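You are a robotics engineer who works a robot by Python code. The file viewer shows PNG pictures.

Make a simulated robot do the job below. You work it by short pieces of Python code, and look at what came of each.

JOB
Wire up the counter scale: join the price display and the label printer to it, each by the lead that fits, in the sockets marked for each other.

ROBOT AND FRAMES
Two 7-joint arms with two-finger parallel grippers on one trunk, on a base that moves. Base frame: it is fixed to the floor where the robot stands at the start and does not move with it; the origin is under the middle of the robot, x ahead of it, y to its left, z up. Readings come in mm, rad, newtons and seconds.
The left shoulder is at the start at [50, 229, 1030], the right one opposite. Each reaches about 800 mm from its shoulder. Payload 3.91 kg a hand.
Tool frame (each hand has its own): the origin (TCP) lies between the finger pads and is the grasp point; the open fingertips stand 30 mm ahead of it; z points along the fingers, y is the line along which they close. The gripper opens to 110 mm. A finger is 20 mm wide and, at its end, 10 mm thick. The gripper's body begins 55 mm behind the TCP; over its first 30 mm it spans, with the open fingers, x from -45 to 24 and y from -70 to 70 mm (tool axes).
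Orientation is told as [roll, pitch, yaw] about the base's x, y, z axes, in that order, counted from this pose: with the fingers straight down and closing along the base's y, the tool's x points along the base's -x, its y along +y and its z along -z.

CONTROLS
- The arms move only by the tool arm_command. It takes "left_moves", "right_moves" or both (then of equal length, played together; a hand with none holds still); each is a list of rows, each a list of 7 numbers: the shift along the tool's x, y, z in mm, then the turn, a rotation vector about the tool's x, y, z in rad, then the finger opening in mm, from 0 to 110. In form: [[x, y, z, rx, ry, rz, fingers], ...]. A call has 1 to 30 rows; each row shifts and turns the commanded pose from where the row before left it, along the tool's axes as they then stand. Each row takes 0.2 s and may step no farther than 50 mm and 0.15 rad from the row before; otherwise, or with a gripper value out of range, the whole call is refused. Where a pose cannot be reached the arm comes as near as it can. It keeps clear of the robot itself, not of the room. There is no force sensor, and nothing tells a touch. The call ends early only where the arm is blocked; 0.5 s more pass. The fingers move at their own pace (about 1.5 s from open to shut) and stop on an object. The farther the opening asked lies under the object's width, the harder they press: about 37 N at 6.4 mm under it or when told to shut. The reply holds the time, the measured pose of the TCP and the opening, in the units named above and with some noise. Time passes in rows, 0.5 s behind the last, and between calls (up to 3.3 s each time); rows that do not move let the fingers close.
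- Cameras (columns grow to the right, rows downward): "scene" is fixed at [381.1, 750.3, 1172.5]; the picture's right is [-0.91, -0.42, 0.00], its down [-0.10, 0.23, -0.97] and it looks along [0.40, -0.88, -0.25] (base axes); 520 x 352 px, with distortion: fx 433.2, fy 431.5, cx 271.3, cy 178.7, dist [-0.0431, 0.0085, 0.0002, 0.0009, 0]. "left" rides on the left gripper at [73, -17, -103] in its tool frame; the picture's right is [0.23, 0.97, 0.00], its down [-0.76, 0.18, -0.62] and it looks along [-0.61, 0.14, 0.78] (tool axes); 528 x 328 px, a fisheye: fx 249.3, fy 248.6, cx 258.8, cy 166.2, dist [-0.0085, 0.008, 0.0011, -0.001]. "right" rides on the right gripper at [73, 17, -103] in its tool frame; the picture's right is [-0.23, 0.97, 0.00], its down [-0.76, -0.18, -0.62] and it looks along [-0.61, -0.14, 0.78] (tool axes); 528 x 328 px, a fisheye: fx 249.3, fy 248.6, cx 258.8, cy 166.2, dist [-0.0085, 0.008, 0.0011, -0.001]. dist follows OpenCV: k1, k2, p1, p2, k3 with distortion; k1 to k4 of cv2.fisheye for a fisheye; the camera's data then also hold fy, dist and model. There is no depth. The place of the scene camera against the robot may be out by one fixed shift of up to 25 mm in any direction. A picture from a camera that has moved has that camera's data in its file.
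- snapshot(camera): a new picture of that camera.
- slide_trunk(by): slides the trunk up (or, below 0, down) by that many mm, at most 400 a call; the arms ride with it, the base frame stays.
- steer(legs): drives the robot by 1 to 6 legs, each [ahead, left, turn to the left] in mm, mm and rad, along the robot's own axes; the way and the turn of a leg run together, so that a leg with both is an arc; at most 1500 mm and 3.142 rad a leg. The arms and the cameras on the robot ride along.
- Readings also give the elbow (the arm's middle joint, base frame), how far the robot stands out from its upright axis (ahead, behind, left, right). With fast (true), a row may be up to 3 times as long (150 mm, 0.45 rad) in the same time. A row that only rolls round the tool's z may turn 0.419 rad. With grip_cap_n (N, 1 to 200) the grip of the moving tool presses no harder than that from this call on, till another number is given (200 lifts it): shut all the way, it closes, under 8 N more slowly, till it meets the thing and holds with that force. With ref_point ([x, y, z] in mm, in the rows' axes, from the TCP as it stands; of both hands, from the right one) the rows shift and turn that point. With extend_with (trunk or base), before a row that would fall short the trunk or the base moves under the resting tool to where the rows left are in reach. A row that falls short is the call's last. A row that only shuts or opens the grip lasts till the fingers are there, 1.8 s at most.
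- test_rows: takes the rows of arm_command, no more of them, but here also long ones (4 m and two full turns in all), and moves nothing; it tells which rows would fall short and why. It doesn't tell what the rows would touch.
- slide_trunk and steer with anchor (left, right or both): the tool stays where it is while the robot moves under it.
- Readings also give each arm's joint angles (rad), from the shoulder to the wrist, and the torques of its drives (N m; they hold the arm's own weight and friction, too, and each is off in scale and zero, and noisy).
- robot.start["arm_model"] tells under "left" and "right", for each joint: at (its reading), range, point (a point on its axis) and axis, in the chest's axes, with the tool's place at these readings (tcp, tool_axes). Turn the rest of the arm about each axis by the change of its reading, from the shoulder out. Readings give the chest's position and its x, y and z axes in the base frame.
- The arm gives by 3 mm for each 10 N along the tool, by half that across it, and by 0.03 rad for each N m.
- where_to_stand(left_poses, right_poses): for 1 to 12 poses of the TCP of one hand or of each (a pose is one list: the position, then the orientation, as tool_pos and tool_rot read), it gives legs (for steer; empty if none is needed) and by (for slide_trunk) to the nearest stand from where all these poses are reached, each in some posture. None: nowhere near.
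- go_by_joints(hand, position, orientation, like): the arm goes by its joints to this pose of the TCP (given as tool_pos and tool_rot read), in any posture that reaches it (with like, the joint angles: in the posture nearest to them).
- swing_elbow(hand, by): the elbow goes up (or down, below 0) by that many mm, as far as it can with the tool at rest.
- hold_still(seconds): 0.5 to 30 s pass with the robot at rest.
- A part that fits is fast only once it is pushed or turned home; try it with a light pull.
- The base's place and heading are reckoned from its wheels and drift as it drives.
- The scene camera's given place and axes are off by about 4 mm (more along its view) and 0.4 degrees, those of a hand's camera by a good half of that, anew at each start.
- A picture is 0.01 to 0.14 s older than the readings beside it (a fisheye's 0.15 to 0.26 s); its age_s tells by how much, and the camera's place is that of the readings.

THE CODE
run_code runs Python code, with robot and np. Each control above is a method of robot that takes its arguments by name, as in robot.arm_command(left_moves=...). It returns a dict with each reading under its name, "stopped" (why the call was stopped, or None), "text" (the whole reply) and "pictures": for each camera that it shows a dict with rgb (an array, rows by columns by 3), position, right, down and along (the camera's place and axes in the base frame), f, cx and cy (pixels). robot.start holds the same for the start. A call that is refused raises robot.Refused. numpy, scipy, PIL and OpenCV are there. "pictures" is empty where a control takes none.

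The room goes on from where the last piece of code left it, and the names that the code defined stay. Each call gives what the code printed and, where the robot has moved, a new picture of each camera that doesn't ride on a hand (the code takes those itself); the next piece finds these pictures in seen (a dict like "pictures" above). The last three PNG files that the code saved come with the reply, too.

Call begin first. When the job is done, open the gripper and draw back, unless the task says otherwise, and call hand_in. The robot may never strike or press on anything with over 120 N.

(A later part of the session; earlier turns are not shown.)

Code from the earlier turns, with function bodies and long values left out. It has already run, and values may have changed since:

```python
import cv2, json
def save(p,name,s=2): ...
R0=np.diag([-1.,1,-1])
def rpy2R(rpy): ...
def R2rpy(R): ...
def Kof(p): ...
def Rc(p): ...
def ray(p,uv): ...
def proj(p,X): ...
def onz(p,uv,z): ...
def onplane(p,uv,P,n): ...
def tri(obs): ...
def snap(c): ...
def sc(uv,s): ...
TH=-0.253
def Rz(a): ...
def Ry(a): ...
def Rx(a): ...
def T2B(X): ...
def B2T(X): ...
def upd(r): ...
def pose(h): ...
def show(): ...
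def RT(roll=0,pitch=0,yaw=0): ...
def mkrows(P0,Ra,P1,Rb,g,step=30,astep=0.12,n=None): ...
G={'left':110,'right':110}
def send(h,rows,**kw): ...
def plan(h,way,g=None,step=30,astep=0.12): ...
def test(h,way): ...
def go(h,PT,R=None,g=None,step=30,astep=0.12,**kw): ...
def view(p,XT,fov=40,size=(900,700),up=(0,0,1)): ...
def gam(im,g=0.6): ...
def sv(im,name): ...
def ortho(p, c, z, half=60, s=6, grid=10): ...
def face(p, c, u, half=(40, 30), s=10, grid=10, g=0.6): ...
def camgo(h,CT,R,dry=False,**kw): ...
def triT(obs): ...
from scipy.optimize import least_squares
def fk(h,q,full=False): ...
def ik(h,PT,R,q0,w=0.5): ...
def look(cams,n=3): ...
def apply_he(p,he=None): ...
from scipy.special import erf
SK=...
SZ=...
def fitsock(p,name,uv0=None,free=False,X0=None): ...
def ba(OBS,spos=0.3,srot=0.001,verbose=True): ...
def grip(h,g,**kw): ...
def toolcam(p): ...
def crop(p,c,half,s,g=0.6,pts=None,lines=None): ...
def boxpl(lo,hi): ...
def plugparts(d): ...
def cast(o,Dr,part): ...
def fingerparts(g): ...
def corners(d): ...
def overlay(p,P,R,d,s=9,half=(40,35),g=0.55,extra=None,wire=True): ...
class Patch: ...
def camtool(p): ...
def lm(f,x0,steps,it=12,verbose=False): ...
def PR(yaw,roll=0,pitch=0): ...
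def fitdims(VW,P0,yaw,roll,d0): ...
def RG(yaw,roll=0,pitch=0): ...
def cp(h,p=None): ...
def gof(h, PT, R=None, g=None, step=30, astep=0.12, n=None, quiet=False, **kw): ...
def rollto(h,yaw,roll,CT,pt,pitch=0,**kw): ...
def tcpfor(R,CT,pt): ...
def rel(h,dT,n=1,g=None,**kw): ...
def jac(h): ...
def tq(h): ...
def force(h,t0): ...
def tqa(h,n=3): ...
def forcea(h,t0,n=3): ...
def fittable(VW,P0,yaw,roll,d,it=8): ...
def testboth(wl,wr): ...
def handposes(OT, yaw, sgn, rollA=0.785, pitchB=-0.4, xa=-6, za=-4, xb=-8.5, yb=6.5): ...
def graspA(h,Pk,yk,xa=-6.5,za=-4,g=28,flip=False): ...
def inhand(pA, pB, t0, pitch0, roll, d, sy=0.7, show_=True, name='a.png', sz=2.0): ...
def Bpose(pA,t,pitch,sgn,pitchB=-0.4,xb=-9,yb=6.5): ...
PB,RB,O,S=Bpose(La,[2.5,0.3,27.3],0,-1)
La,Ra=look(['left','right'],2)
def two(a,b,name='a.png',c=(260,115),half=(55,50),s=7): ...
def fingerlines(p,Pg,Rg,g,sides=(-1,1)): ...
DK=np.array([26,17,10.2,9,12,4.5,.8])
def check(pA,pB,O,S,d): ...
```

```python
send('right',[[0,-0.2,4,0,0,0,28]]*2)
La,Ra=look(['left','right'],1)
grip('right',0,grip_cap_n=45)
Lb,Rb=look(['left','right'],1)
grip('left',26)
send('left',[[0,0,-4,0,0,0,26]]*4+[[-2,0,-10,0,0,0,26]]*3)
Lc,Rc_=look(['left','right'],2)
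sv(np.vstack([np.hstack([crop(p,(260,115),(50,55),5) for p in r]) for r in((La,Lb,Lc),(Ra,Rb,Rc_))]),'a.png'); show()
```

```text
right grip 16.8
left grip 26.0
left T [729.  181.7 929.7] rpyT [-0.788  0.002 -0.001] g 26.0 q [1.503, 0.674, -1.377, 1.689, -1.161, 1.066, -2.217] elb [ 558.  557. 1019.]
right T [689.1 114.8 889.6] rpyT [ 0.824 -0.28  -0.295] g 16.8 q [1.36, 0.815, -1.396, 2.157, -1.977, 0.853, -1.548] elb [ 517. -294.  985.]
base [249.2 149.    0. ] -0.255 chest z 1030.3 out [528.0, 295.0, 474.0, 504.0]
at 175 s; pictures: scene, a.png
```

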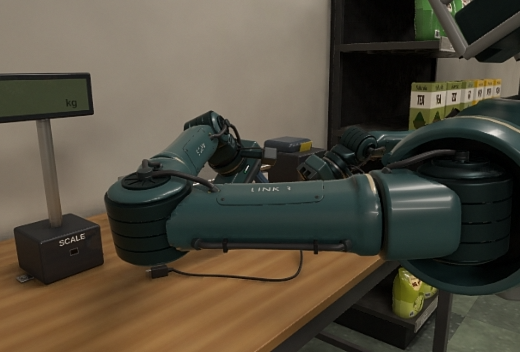

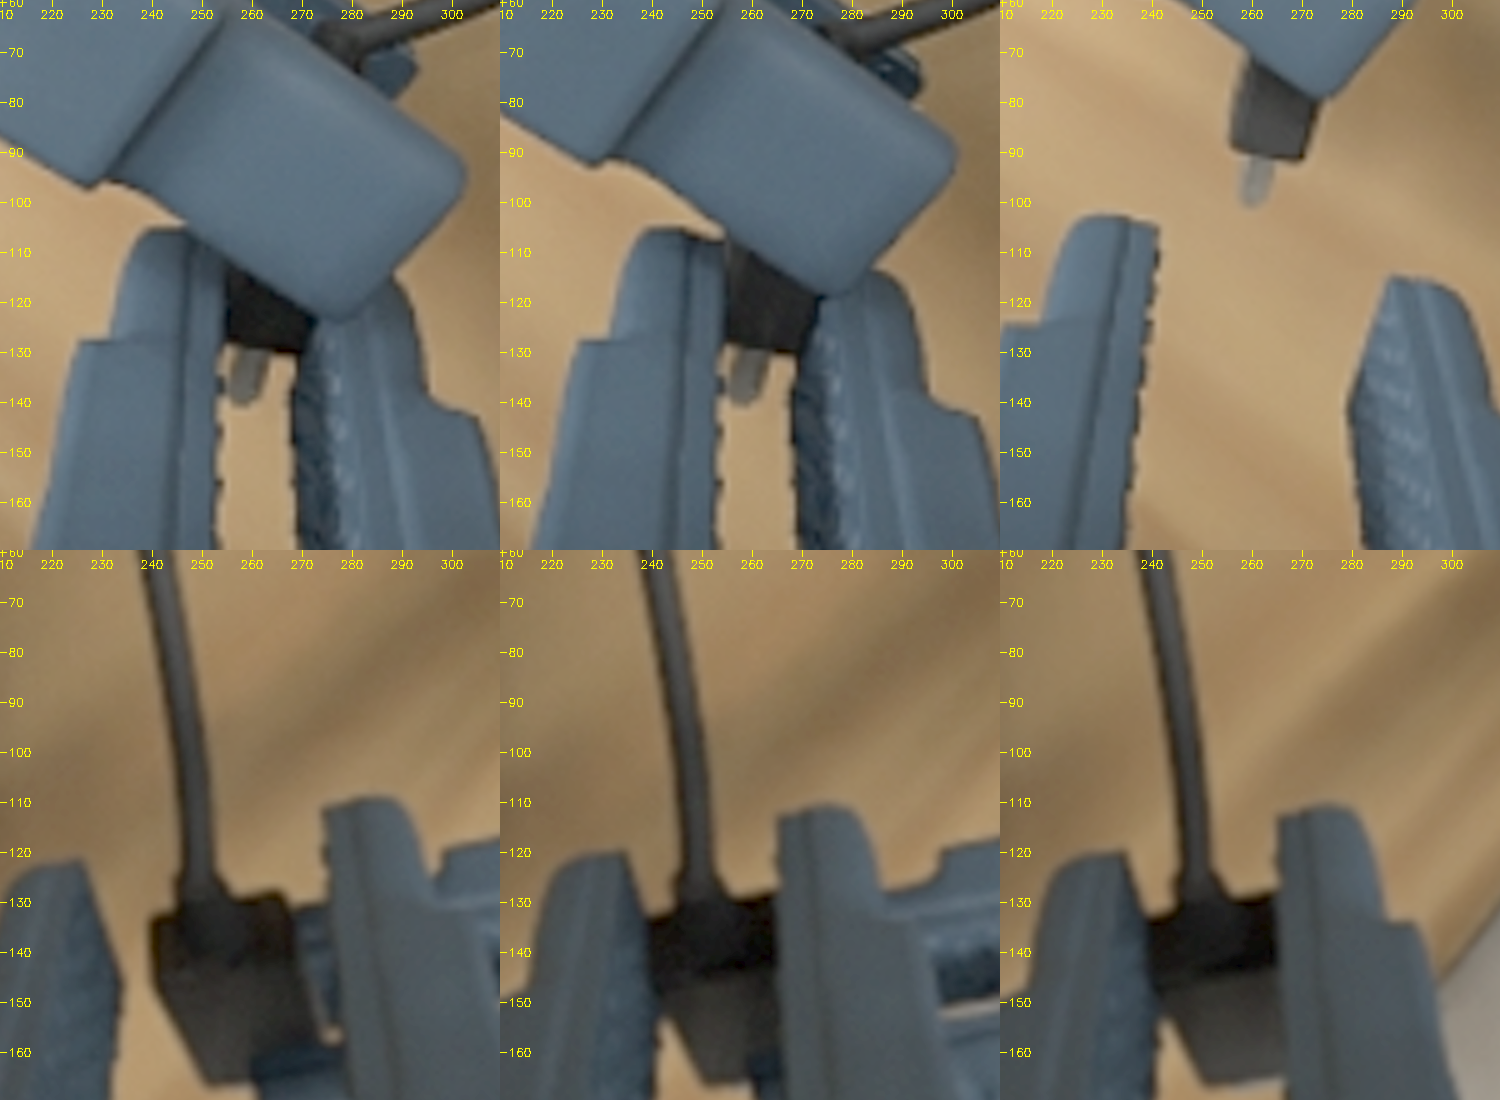

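```python
send('left',[[-13,4,0,0,0,0,60]]*4); G['left']=60
send('left',[[0,0,13,0,0,0,60]]*4)
La,Ra=look(['left','right'],3)
save(La,'left.png')
Pg,Rg=camtool(Ra); t=np.array([-20.8,0,27.5]); P=Pg+Rg@t; R=Rg@R0@Ry(0.4)
sv(np.hstack([overlay(La,P,R,DK,s=10,half=(40,36),extra=fingerlines(La,Pg,Rg,Ra['g'],(1,))),overlay(Ra,P,R,DK,s=10,half=(36,36))]),'a.png')
```

```text
at 179 s; pictures: scene, left.png, a.png
```

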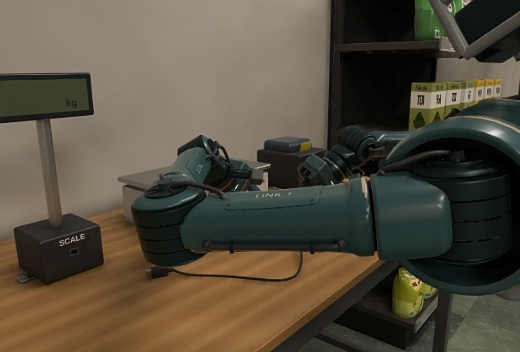

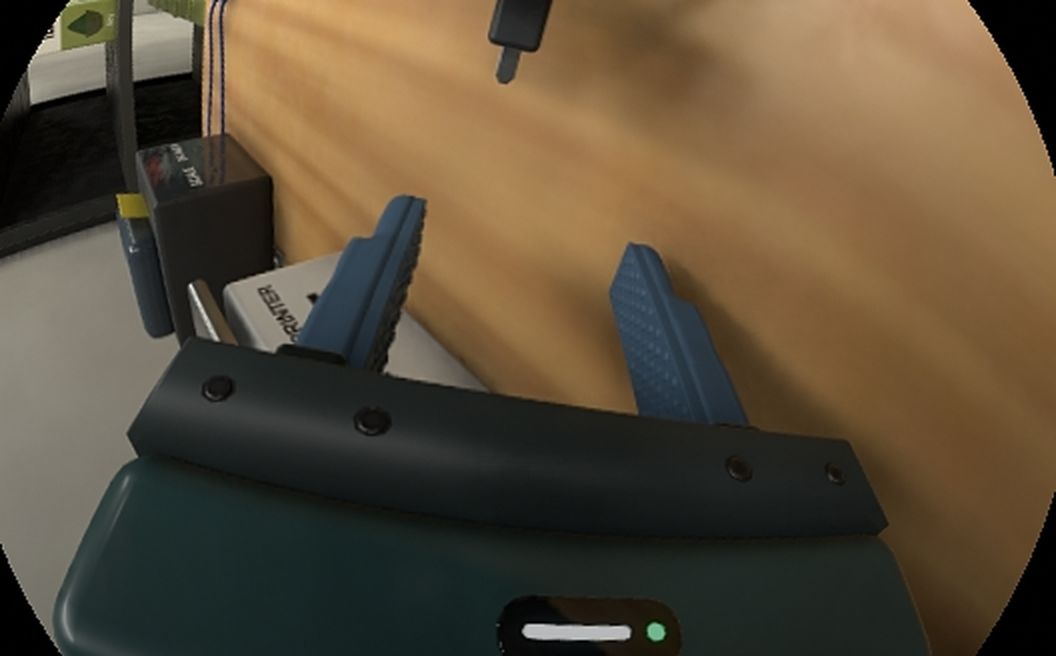

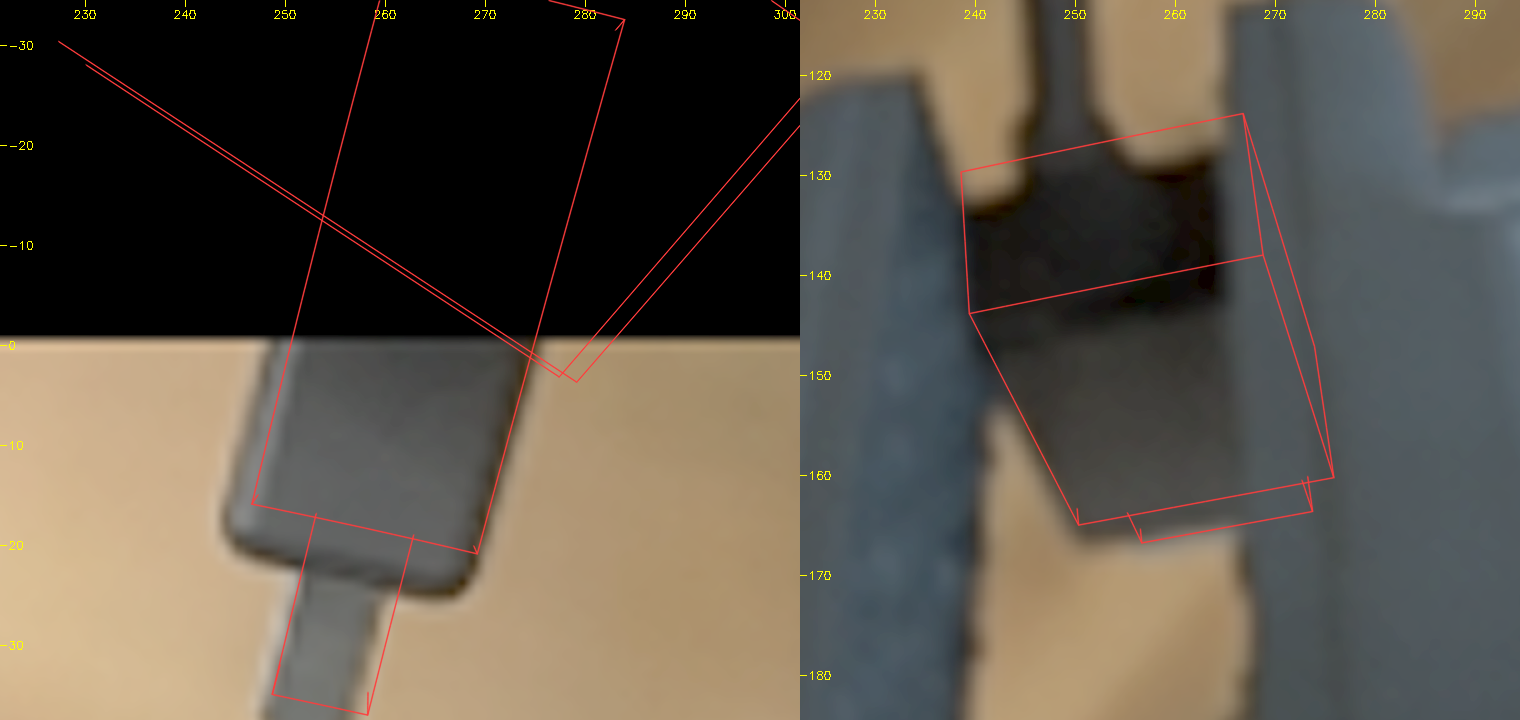

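```python
def planeview(p,O,ex,ey,xr,yr,s=20,g=0.6,grid=5):
    w,h=int((xr[1]-xr[0])*s),int((yr[1]-yr[0])*s); xs,ys=np.meshgrid(np.arange(w),np.arange(h))
    X=O+np.outer(xr[0]+xs.ravel()/s,ex)+np.outer(yr[1]-ys.ravel()/s,ey)
    uv=proj(p,X).reshape(h,w,2).astype(np.float32); im=gam(cv2.remap(p['rgb'],uv[...,0],uv[...,1],cv2.INTER_CUBIC),g).copy()
    for a in np.arange(np.ceil(xr[0]/grid)*grid,xr[1],grid):
        X_=int((a-xr[0])*s); cv2.putText(im,'%g'%a,(X_-8,14),0,0.45,(255,255,0),1)
        for b in np.arange(np.ceil(yr[0]/grid)*grid,yr[1],grid): cv2.drawMarker(im,(X_,int((yr[1]-b)*s)),(255,50,50),0,7,1)
    for b in np.arange(np.ceil(yr[0]/grid)*grid,yr[1],grid): cv2.putText(im,'%g'%b,(2,int((yr[1]-b)*s)+4),0,0.45,(255,255,0),1)
    return im
print('cam in plug frame',R.T@(La['position']-P))
send('left',[[8,0,-5,0,0,0,60]]*3)
Lb=look('left',3); print(R.T@(Lb['position']-P))
sv(np.vstack([np.hstack([planeview(p,P+R[:,1]*yy,R[:,0],R[:,2],(-22,16),(-11,11)) for yy in(8,6)]) for p in(La,Lb)]),'a.png')
```

```text
cam in plug frame [ -9.379 124.346   1.843]
[-32.432 141.121   2.62 ]
at 182 s; pictures: scene, a.png
```

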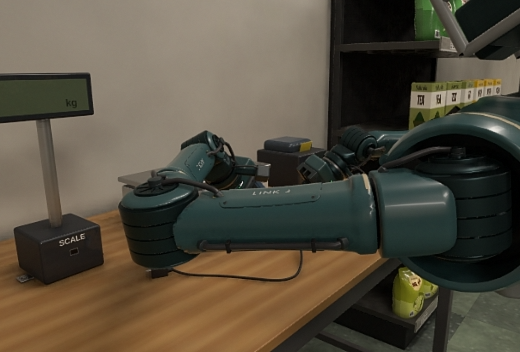

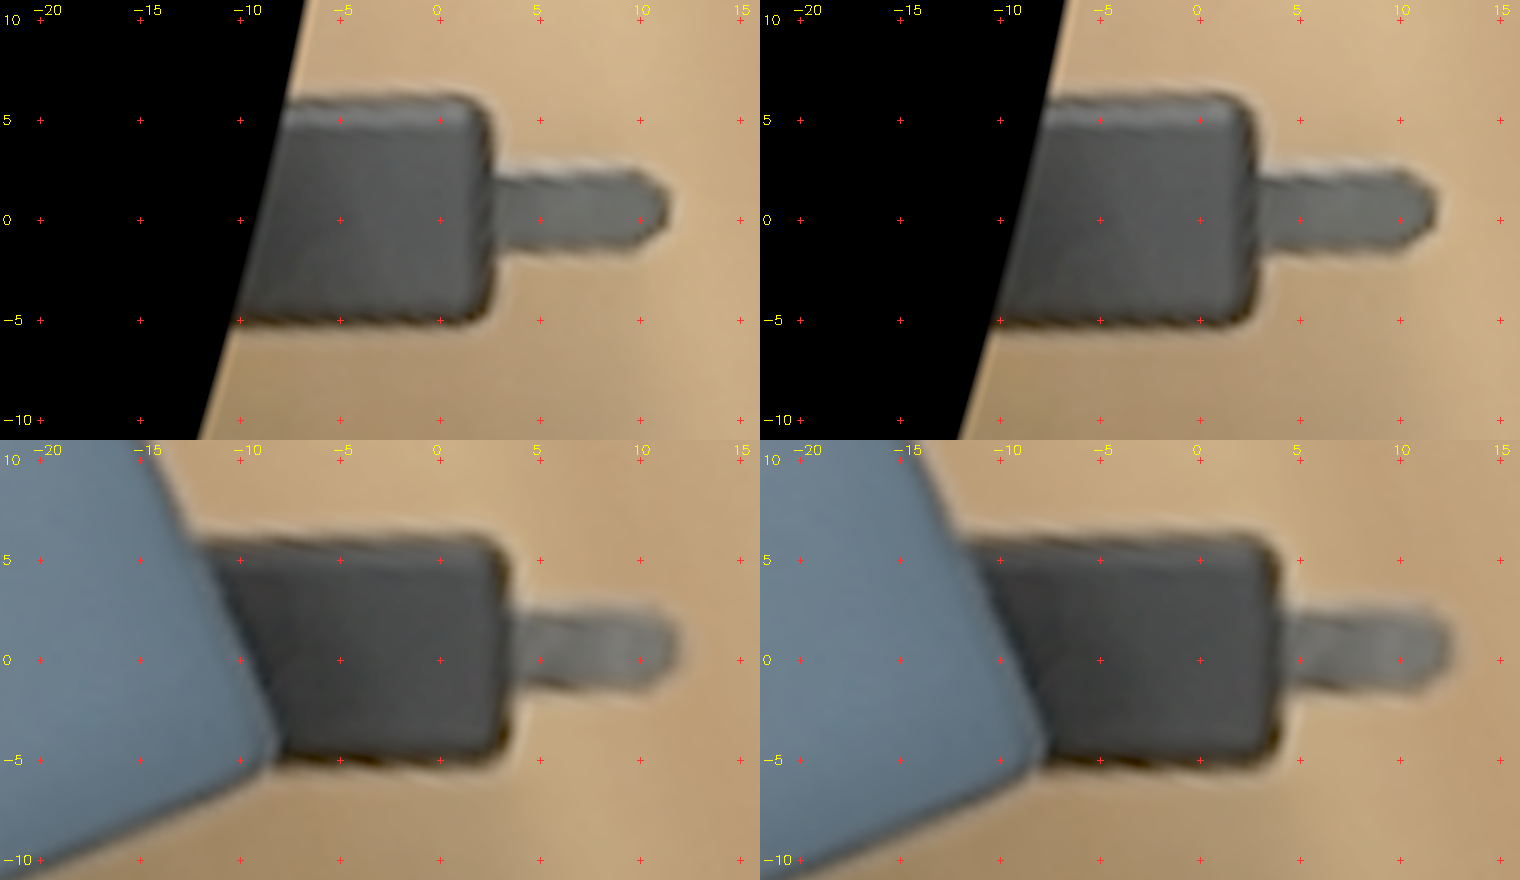

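```python
DK=np.array([26,17,11,9,12,4.1,1.0])
HOLD={'right':(t+R0@Ry(0.4)@[2.9,0,0.4],0.39)}
send('left',[[0,0,-25,0,0,0,60]]*3)
gof('left',[720,280,960],RG(-0.3,0,-0.4))
def plugpose(h,p=None):
    Pg,Rg=cp(h,p); t,pi=HOLD[h]; return Pg+Rg@t,Rg@R0@Ry(pi)
def goplug(h,OT,yaw=0,pitch=0,roll=0,**kw):
    t,pi=HOLD[h]; R=PR(yaw,roll,pitch)@Ry(-pi)@R0
    return gof(h,np.array(OT,float)-B2T(R@t),R,**kw)
goplug('right',[760,60,880],step=12,astep=0.08)
goplug('right',[790,-213,872],step=12)
goplug('right',[835,-213.3,864.5],step=8)
Ra=look('right',3); save(Ra,'right.png'); show()
test('left',[([780,100,920],RG(-0.8,0,-0.7)),([790,-70,880],RG(-1.0,0,-0.9))])
```

```text
left at [720.3 279.  958.2] err [ 0.3 -1.  -1.8] rot err [ 0.004 -0.006  0.005] g 60.0
right at [727.8  59.7 898.9] err [ 0.4 -0.3  1.8] rot err [-0.004  0.001 -0.001] g 16.8
right at [ 757.6 -212.8  887.8] err [ 0.2  0.2 -1.4] rot err [-0.002  0.003 -0.   ] g 16.8
right at [ 801.9 -212.7  880.8] err [-0.5  0.6 -0.8] rot err [ 0.005 -0.003  0.001] g 16.8
left T [720.2 277.4 959.4] rpyT [ 0.003 -0.402 -0.296] g 60.0 q [1.843, 0.75, -1.552, 1.967, -1.632, 1.445, -2.197] elb [ 535.  573. 1095.]
right T [ 803.6 -213.1  881.5] rpyT [ 0.006 -0.393  0.001] g 16.8 q [1.641, 1.087, -1.583, 1.607, -1.731, 1.276, -2.601] elb [ 462. -344. 1040.]
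base [249.2 149.    0. ] -0.255 chest z 1030.2 out [575.0, 295.0, 484.0, 555.0]
every row is in reach
at 195 s; pictures: scene, right.png
```

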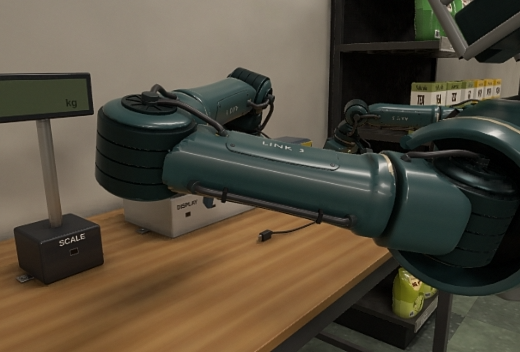

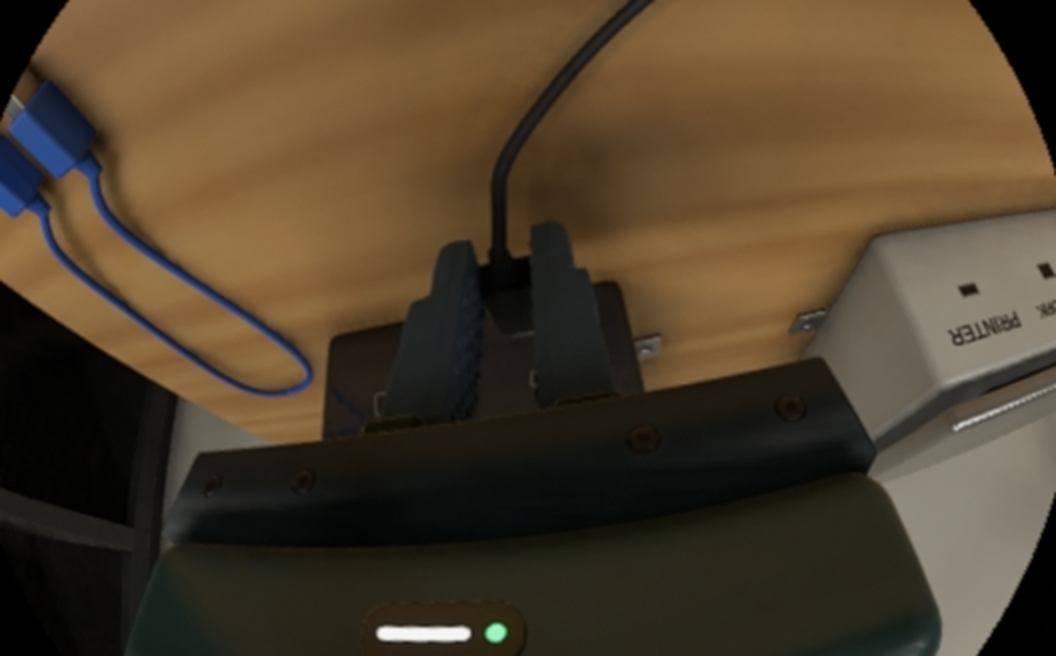

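```python
goplug('right',[866,-213.3+6,864.5-6],step=6)
Ra=look('right',3)
def sockrect(p,c,R,w,h):
    C=[c+R@[0,a*w/2,b*h/2] for a,b in((-1,-1),(-1,1),(1,1),(1,-1))]; uv=proj(p,C); return [(uv[i],uv[(i+1)%4]) for i in range(4)]
P,R=plugpose('right',Ra); print(B2T(P))
sv(np.hstack([overlay(Ra,P,R,DK,s=10,half=(36,40),g=0.45,extra=sockrect(Ra,T2B(SK['prn']),Rz(TH),14.3,6.3)),overlay(Ra,P,R,DK,s=10,half=(36,40),g=0.45,wire=False)]),'a.png')
print(fitsock(Ra,'prn'))
```

```text
right at [ 834.4 -208.8  874.7] err [ 1.  -1.5 -0.9] rot err [0.    0.003 0.001] g 16.8
[ 867.009 -208.636  857.302]
(array([261.617, 179.976]), array([ 883.26 , -213.75 ,  864.673]), np.float64(0.6381537954372719), array([0.978]))
at 199 s; pictures: scene, a.png
```

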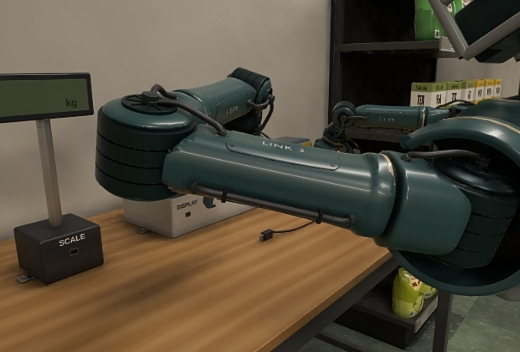

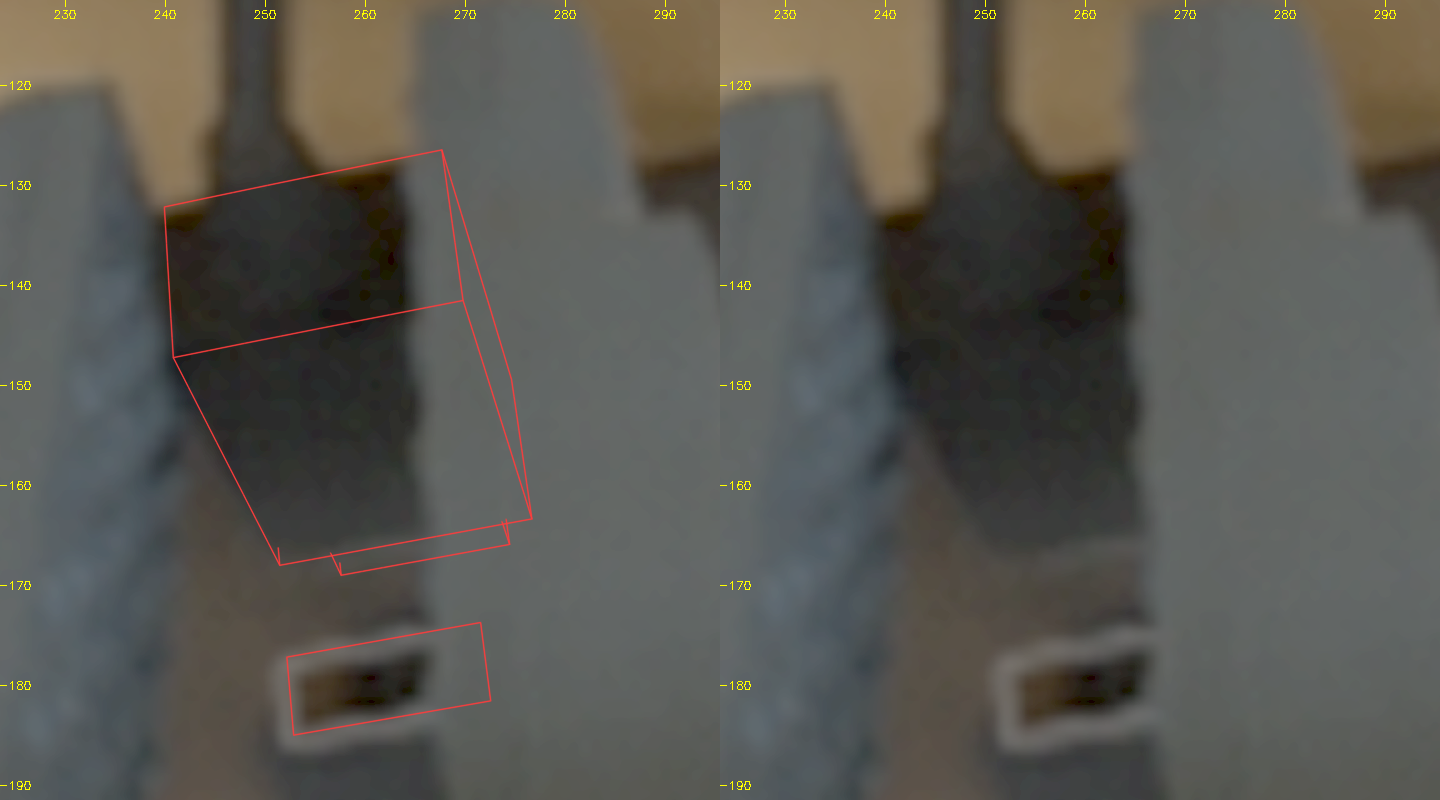

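```python
HOLD['right']=(HOLD['right'][0]+[0,-0.6,0],0.39)
def probe(h,dT,nmax,fmax,t0,axis=0,verbose=True):
    log=[]
    for i in range(nmax):
        r=rel(h,dT); F=forcea(h,t0,2); P,R=plugpose(h); log.append((B2T(P),F))
        if verbose: print(i,B2T(P).round(1),B2T(pose(h)[0]).round(1),'F',F.round(1))
        if r.get('stopped') or abs(F[axis])>fmax: break
    return log
rel('right',[4,0,0],n=2); t0=tqa('right',4)
lg=probe('right',[1,0,0],7,4,t0)
Ra=look('right',3); P,R=plugpose('right',Ra); print(B2T(P))
sv(np.hstack([overlay(Ra,P,R,DK,s=10,half=(36,40),g=0.45,extra=sockrect(Ra,T2B(SK['prn']),Rz(TH),14.3,6.3)),overlay(Ra,P,R,DK,s=10,half=(36,40),g=0.45,wire=False)]),'a.png')
```

```text
0 [ 872.3 -207.4  856.9] [ 839.6 -206.7  875.7] F [-0.7 -0.4  0.3]
1 [ 872.5 -209.4  857.7] [ 839.6 -206.9  875.5] F [-3.  -0.8 -0.4]
2 [ 872.6 -208.5  857.9] [ 839.7 -207.   875.6] F [-5.5 -0.2  0.2]
[ 872.601 -208.488  857.906]
at 205 s; pictures: scene, a.png
```

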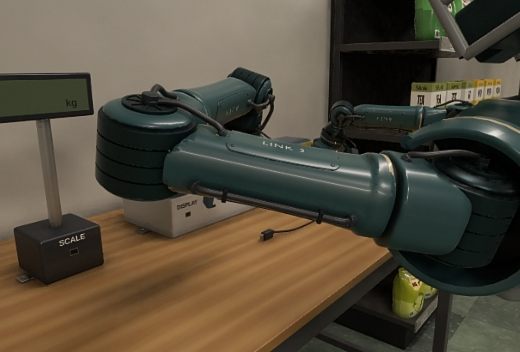

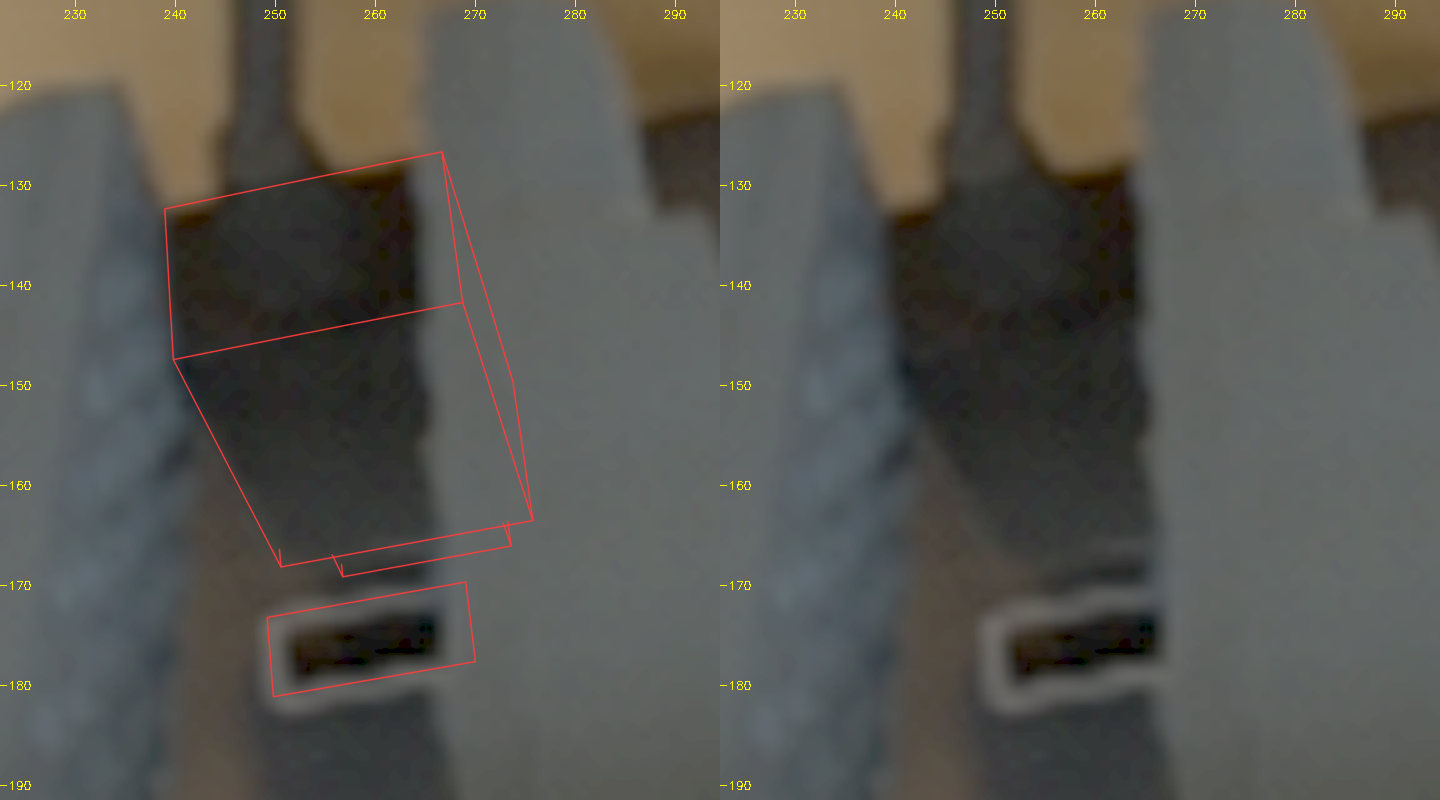

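```python
def sockrel(p,name,h,d,xface=None,uv0=None,inner=False):
    # socket centre in the plug frame, assuming the face lies at x=xface in that frame
    P,R=plugpose(h,p); xface=d[3] if xface is None else xface; w,hh=SZ[name]
    n=R[:,0]; O=P+n*xface
    if uv0 is None: uv0=proj(p,T2B(SK[name]))
    c=R.T@(onplane(p,uv0,O,n)-P)
    Pg,Rg=camtool(p)
    for it in range(2):
        cu=proj(p,P+R@c); ys,xs=np.mgrid[int(cu[1])-25:int(cu[1])+26,int(cu[0])-25:int(cu[0])+26]
        D=ray(p,np.c_[xs.ravel(),ys.ravel()]); Q=(p['position']+D*((O-p['position'])@n/(D@n))[:,None]-P)@R
        occ=np.zeros(len(D),bool)
        for pt in fingerparts(p['g']-1): occ|=cast(Rg.T@(p['position']-Pg),D@Rg,pt)[0]<1e8
        for pt in plugparts(d): occ|=cast(R.T@(p['position']-P),D@R,pt)[0]<1e8
        occ=cv2.dilate(occ.reshape(xs.shape).astype(np.uint8),np.ones((5,5),np.uint8)).ravel()>0
        m=(abs(Q[:,1]-c[1])<w/2+3.5)&(abs(Q[:,2]-c[2])<hh/2+3.5)&~occ; Q=Q[m]; I=p['rgb'][ys.ravel()[m],xs.ravel()[m]].astype(float).mean(1)
        s1=1/np.linalg.norm(proj(p,P+R@(c+[0,1,0]))-cu); s2=1/np.linalg.norm(proj(p,P+R@(c+[0,0,1]))-cu)
        sg=0.85 if h=='right' else 0.55
        def box(x,w,h_):
            a=sg*s1*1.414;b=sg*s2*1.414; dv=Q[:,1]-x[0];dz=Q[:,2]-x[1]
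            return .25*(erf((dv+w/2)/a)-erf((dv-w/2)/a))*(erf((dz+h_/2)/b)-erf((dz-h_/2)/b))
        def f(x):
            A=np.c_[np.ones(len(I)),Q[:,1]-c[1],Q[:,2]-c[2],box(x,w,hh),box(x,w+2.2,hh+2.2)]
            return A@np.linalg.lstsq(A,I,rcond=None)[0]-I
        s=least_squares(f,c[1:]); c=np.r_[c[0],s.x]
    print('socket in plug frame',c.round(2),'fit',round(np.std(s.fun)/np.std(I),2),'n',len(I),'world',B2T(P+R@c).round(1),'plug axis',B2T(R[:,0]).round(3),B2T(R[:,1]).round(3))
    return c,P,R
SZ.update({'prn':(13.2,5.2),'PRINTER':(13.2,5.2),'DISPLAY':(13.2,9.2),'disp':(13.2,9.2)})
c,P,R=sockrel(Ra,'prn','right',DK)
sv(overlay(Ra,P,R,DK,s=12,half=(36,40),g=0.45,extra=sockrect(Ra,P+R@c,R,14.3,6.3)),'a.png')
```

```text
socket in plug frame [ 9.   -4.19  7.69] fit 0.34 n 313 world [ 881.7 -212.6  865.5] plug axis [ 1.     0.003 -0.008] [-0.003  1.    -0.001]
at 205 s; pictures: a.png
```

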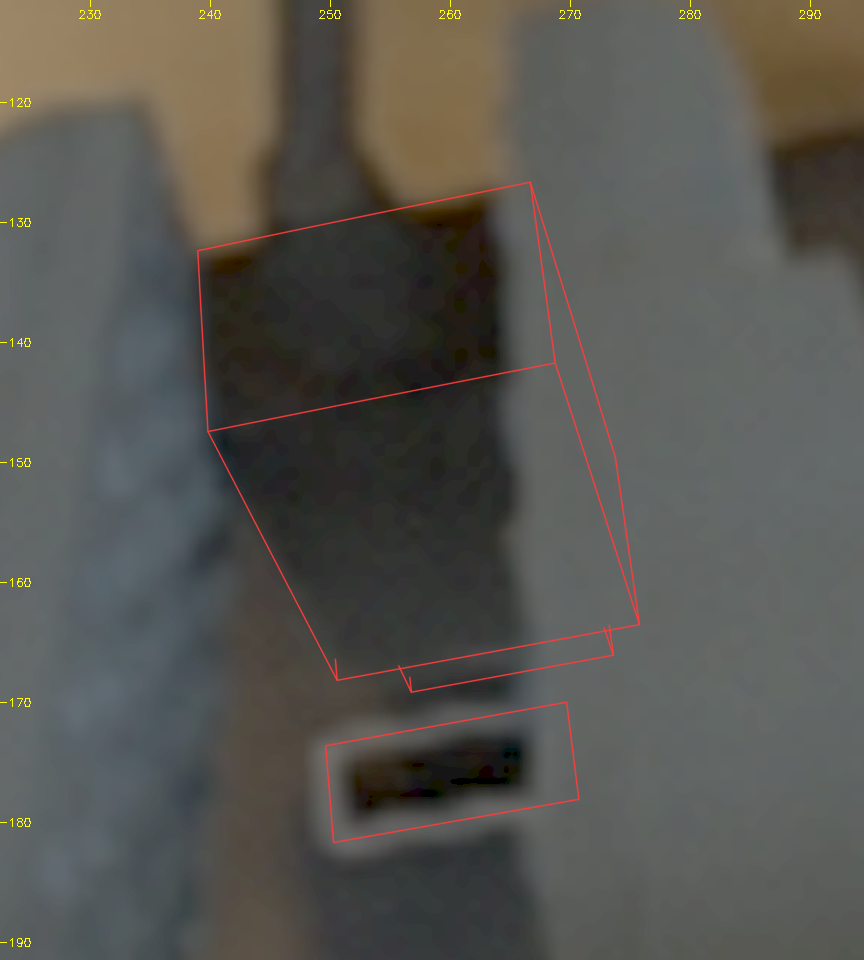

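```python
rel('right',[-4,0,0],n=2); rel('right',[0,-4.2,7.4],n=3)
Ra=look('right',2); t0=tqa('right',4)
lg=probe('right',[1,0,0],12,9,t0)
Rb=look('right',2); P,R=plugpose('right',Rb)
sv(np.hstack([crop(p,(258,155),(36,40),10,0.45) for p in(Ra,Rb)]),'a.png')
```

```text
0 [ 870.2 -212.5  864.4] [ 839.1 -211.5  882.2] F [-0.8  0.1  0.4]
1 [ 872.9 -212.8  865.4] [ 839.8 -211.   883.6] F [ 1.  -0.1  0.4]
2 [ 872.7 -212.1  866. ] [ 840.2 -212.3  883.1] F [-1.3 -0.4  2.3]
3 [ 872.7 -212.1  866. ] [ 840.2 -212.3  883.1] F [-0.6 -0.3  2. ]
4 [ 874.6 -212.4  865.5] [ 841.5 -211.9  882.5] F [-2.2 -0.2  2.4]
5 [ 874.1 -213.1  865.6] [ 842.9 -211.9  883.2] F [-3.  -0.1  2. ]
6 [ 875.  -211.7  865.8] [ 843.1 -212.1  883.2] F [-5.6  0.7  2.3]
7 [ 875.2 -212.4  866.1] [ 843.5 -212.5  883.8] F [-6.2  0.3  2.6]
8 [ 875.6 -212.5  866.1] [ 843.9 -212.6  883.8] F [-7.9  0.6  2.5]
9 [ 876.1 -213.4  866.5] [ 844.6 -212.3  883.7] F [-8.7  0.   2.4]
10 [ 877.1 -212.8  866.3] [ 845.  -211.7  884.3] F [-10.3   0.8   2.2]
at 221 s; pictures: scene, a.png
```

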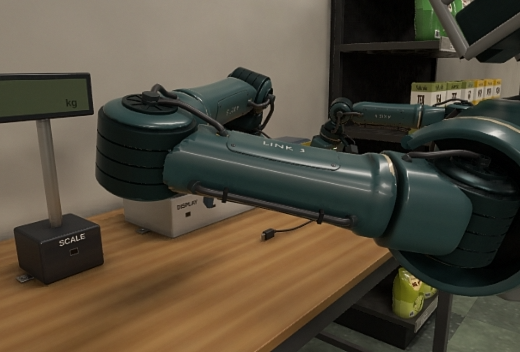

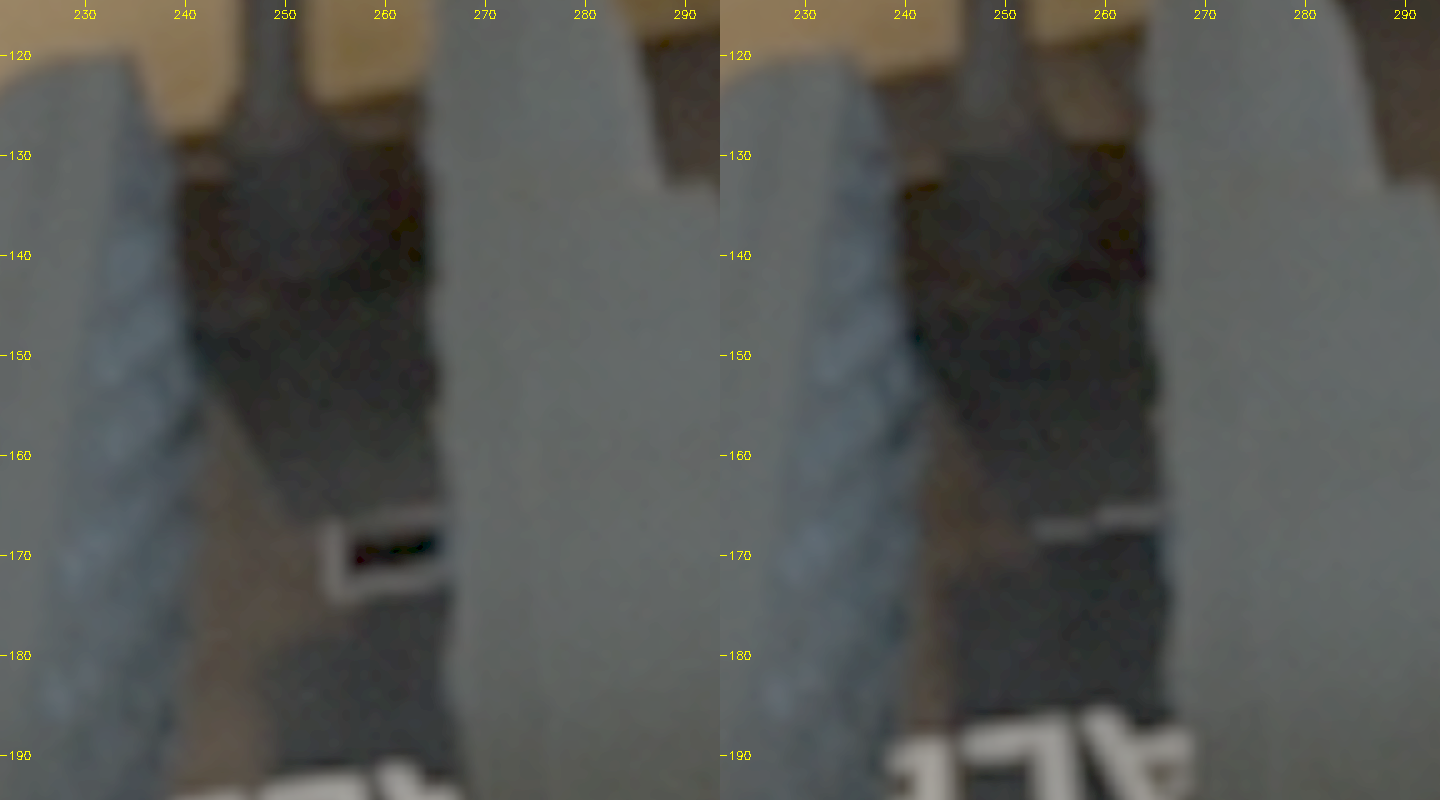

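```python
rel('right',[0,0,0.4])
lg=probe('right',[1,0,0],14,22,t0)
Rb=look('right',2)
sv(crop(Rb,(258,155),(36,40),10,0.45),'a.png')
```

```text
0 [ 878.7 -212.4  865.5] [ 846.3 -212.8  883.3] F [-8.4  0.7  2.4]
1 [ 880.  -213.3  865.8] [ 848.7 -212.8  884.1] F [-7.8  0.9  2.1]
2 [ 880.  -213.3  865.8] [ 848.7 -212.8  884.1] F [-7.9  0.8  2.2]
3 [ 882.1 -213.2  866.8] [ 848.6 -212.8  882.7] F [-8.1  1.1  2.1]
4 [ 881.7 -211.7  865.9] [ 848.7 -212.6  882.8] F [-11.9  -0.4   2.5]
5 [ 881.8 -211.7  865.9] [ 848.8 -212.6  882.8] F [-11.7  -0.6   2.4]
6 [ 881.1 -213.2  865.5] [ 848.8 -212.6  882.9] F [-15.3  -0.5   2.2]
7 [ 881.6 -213.2  866.2] [ 848.9 -212.6  883. ] F [-18.7  -0.8   2.6]
8 [ 881.6 -213.2  866.2] [ 848.9 -212.6  883.1] F [-21.7  -1.    2.4]
9 [ 881.4 -213.9  864.5] [ 850.  -213.3  884.4] F [-24.8  -0.7   2.6]
at 231 s; pictures: scene, a.png
```

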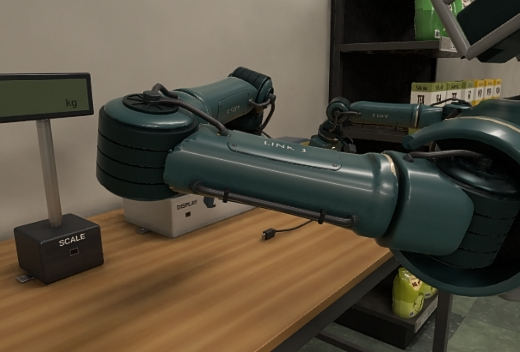

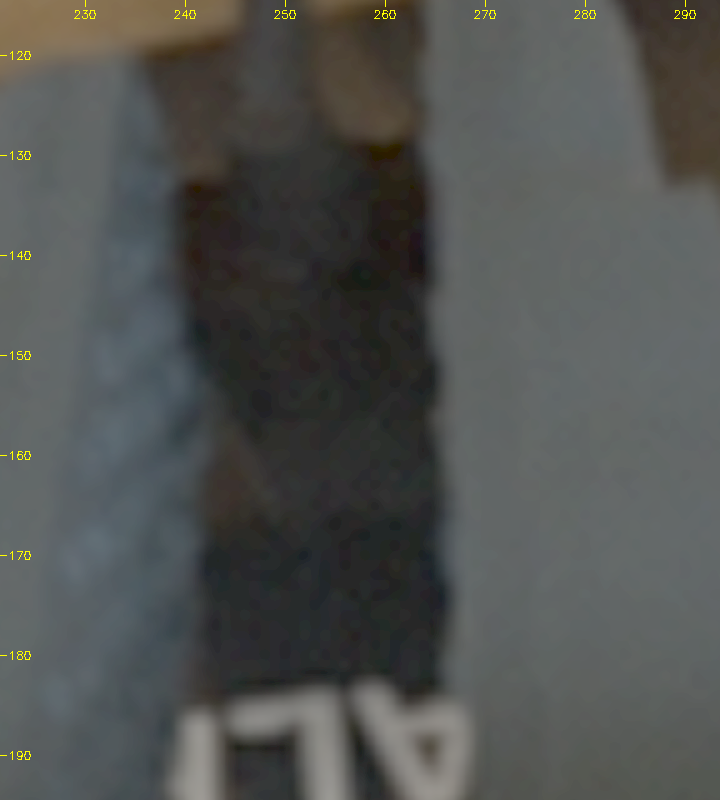

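```python
rel('right',[-6,0,0],n=3)
for i in range(5):
    rel('right',[-1,0,0]); F=forcea('right',t0,3); P,R=plugpose('right'); print(B2T(P).round(1),B2T(pose('right')[0]).round(1),F.round(1))
    if F[0]>2.5: break
Rc2=look('right',2)
sv(np.hstack([crop(p,(258,155),(36,40),10,0.45) for p in(Rb,Rc2)]),'a.png')
```

```text
[ 881.  -213.3  865.3] [ 849.1 -212.4  884.2] [-5.1 -0.1  2. ]
[ 881.  -213.3  865.3] [ 849.1 -212.4  884.2] [-5.   0.   2.3]
[ 882.  -214.3  864.5] [ 849.1 -212.3  884.1] [-1.9 -1.3  2.2]
[ 880.6 -214.   866.3] [ 849.  -212.4  883.9] [ 2.5 -2.1  2.2]
at 238 s; pictures: scene, a.png
```

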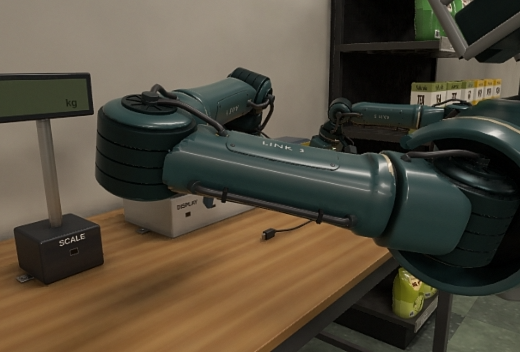

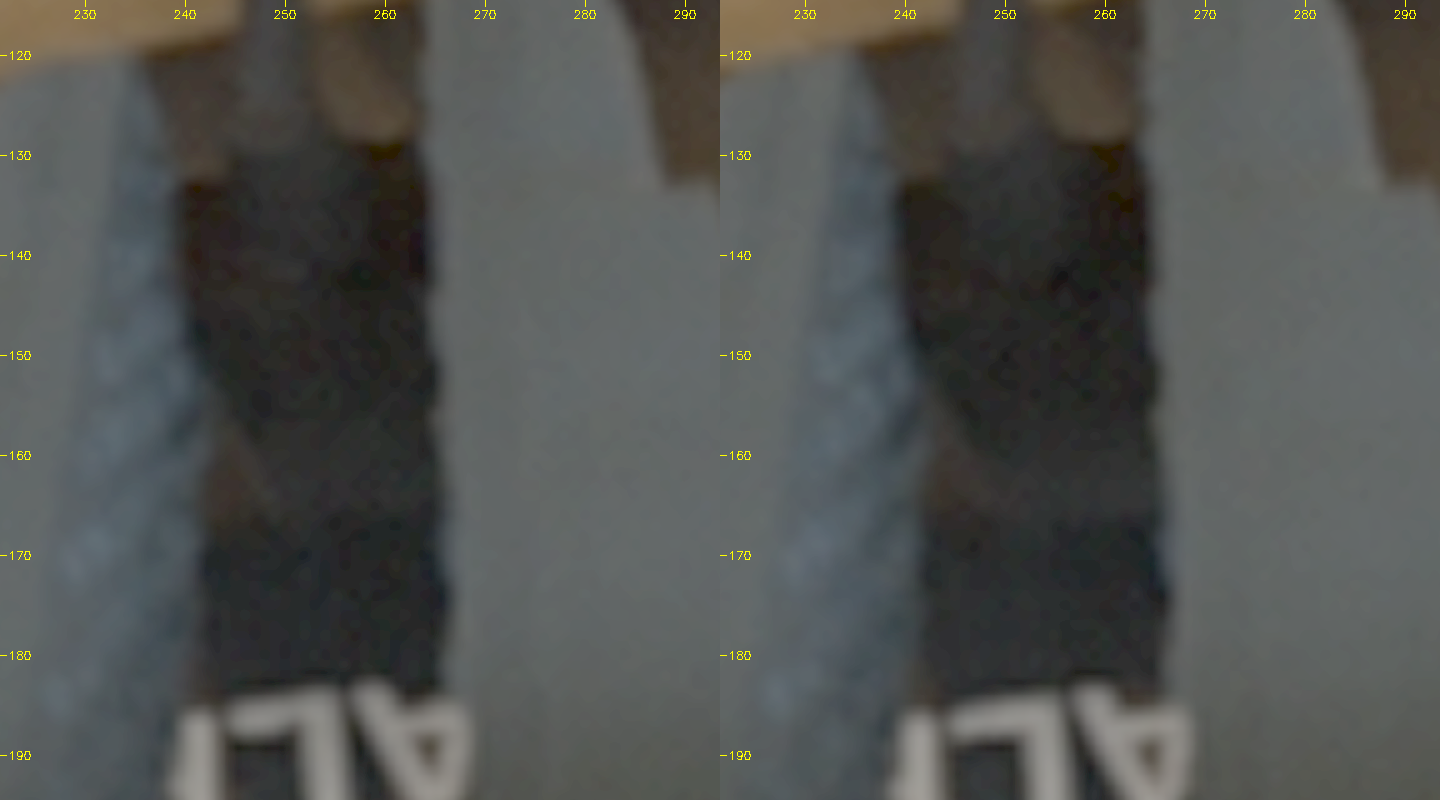

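```python
rel('right',[6,0,0],n=3); print(forcea('right',t0,2)); rel('right',[-4.5,0,0],n=3); print(forcea('right',t0,2))
grip('right',36)
send('right',[[0,0,-8,0,0,0,36]]*6)
gof('right',[790,-170,930],RG(-0.2,0,-0.5),g=80)
Ra=look('right',2); save(Ra,'right.png')
sv(gam(view(Ra,[865,-213,862],fov=35)['rgb'],0.5),'a.png')
gof('left',[700,170,960],RG(0,0,-0.1),g=60)
La=look('left',2); save(La,'left.png')
```

```text
[-12.906  -1.027   3.797]
[-2.163 -2.167  4.286]
right grip 36.0
right at [ 789.7 -168.7  930.3] err [-0.3  1.3  0.3] rot err [-0.    -0.004 -0.007] g 79.8
left at [699.5 171.4 961.5] err [-0.5  1.4  1.5] rot err [-0.003  0.003  0.001] g 60.0
at 247 s; pictures: scene, right.png, a.png, left.png
```

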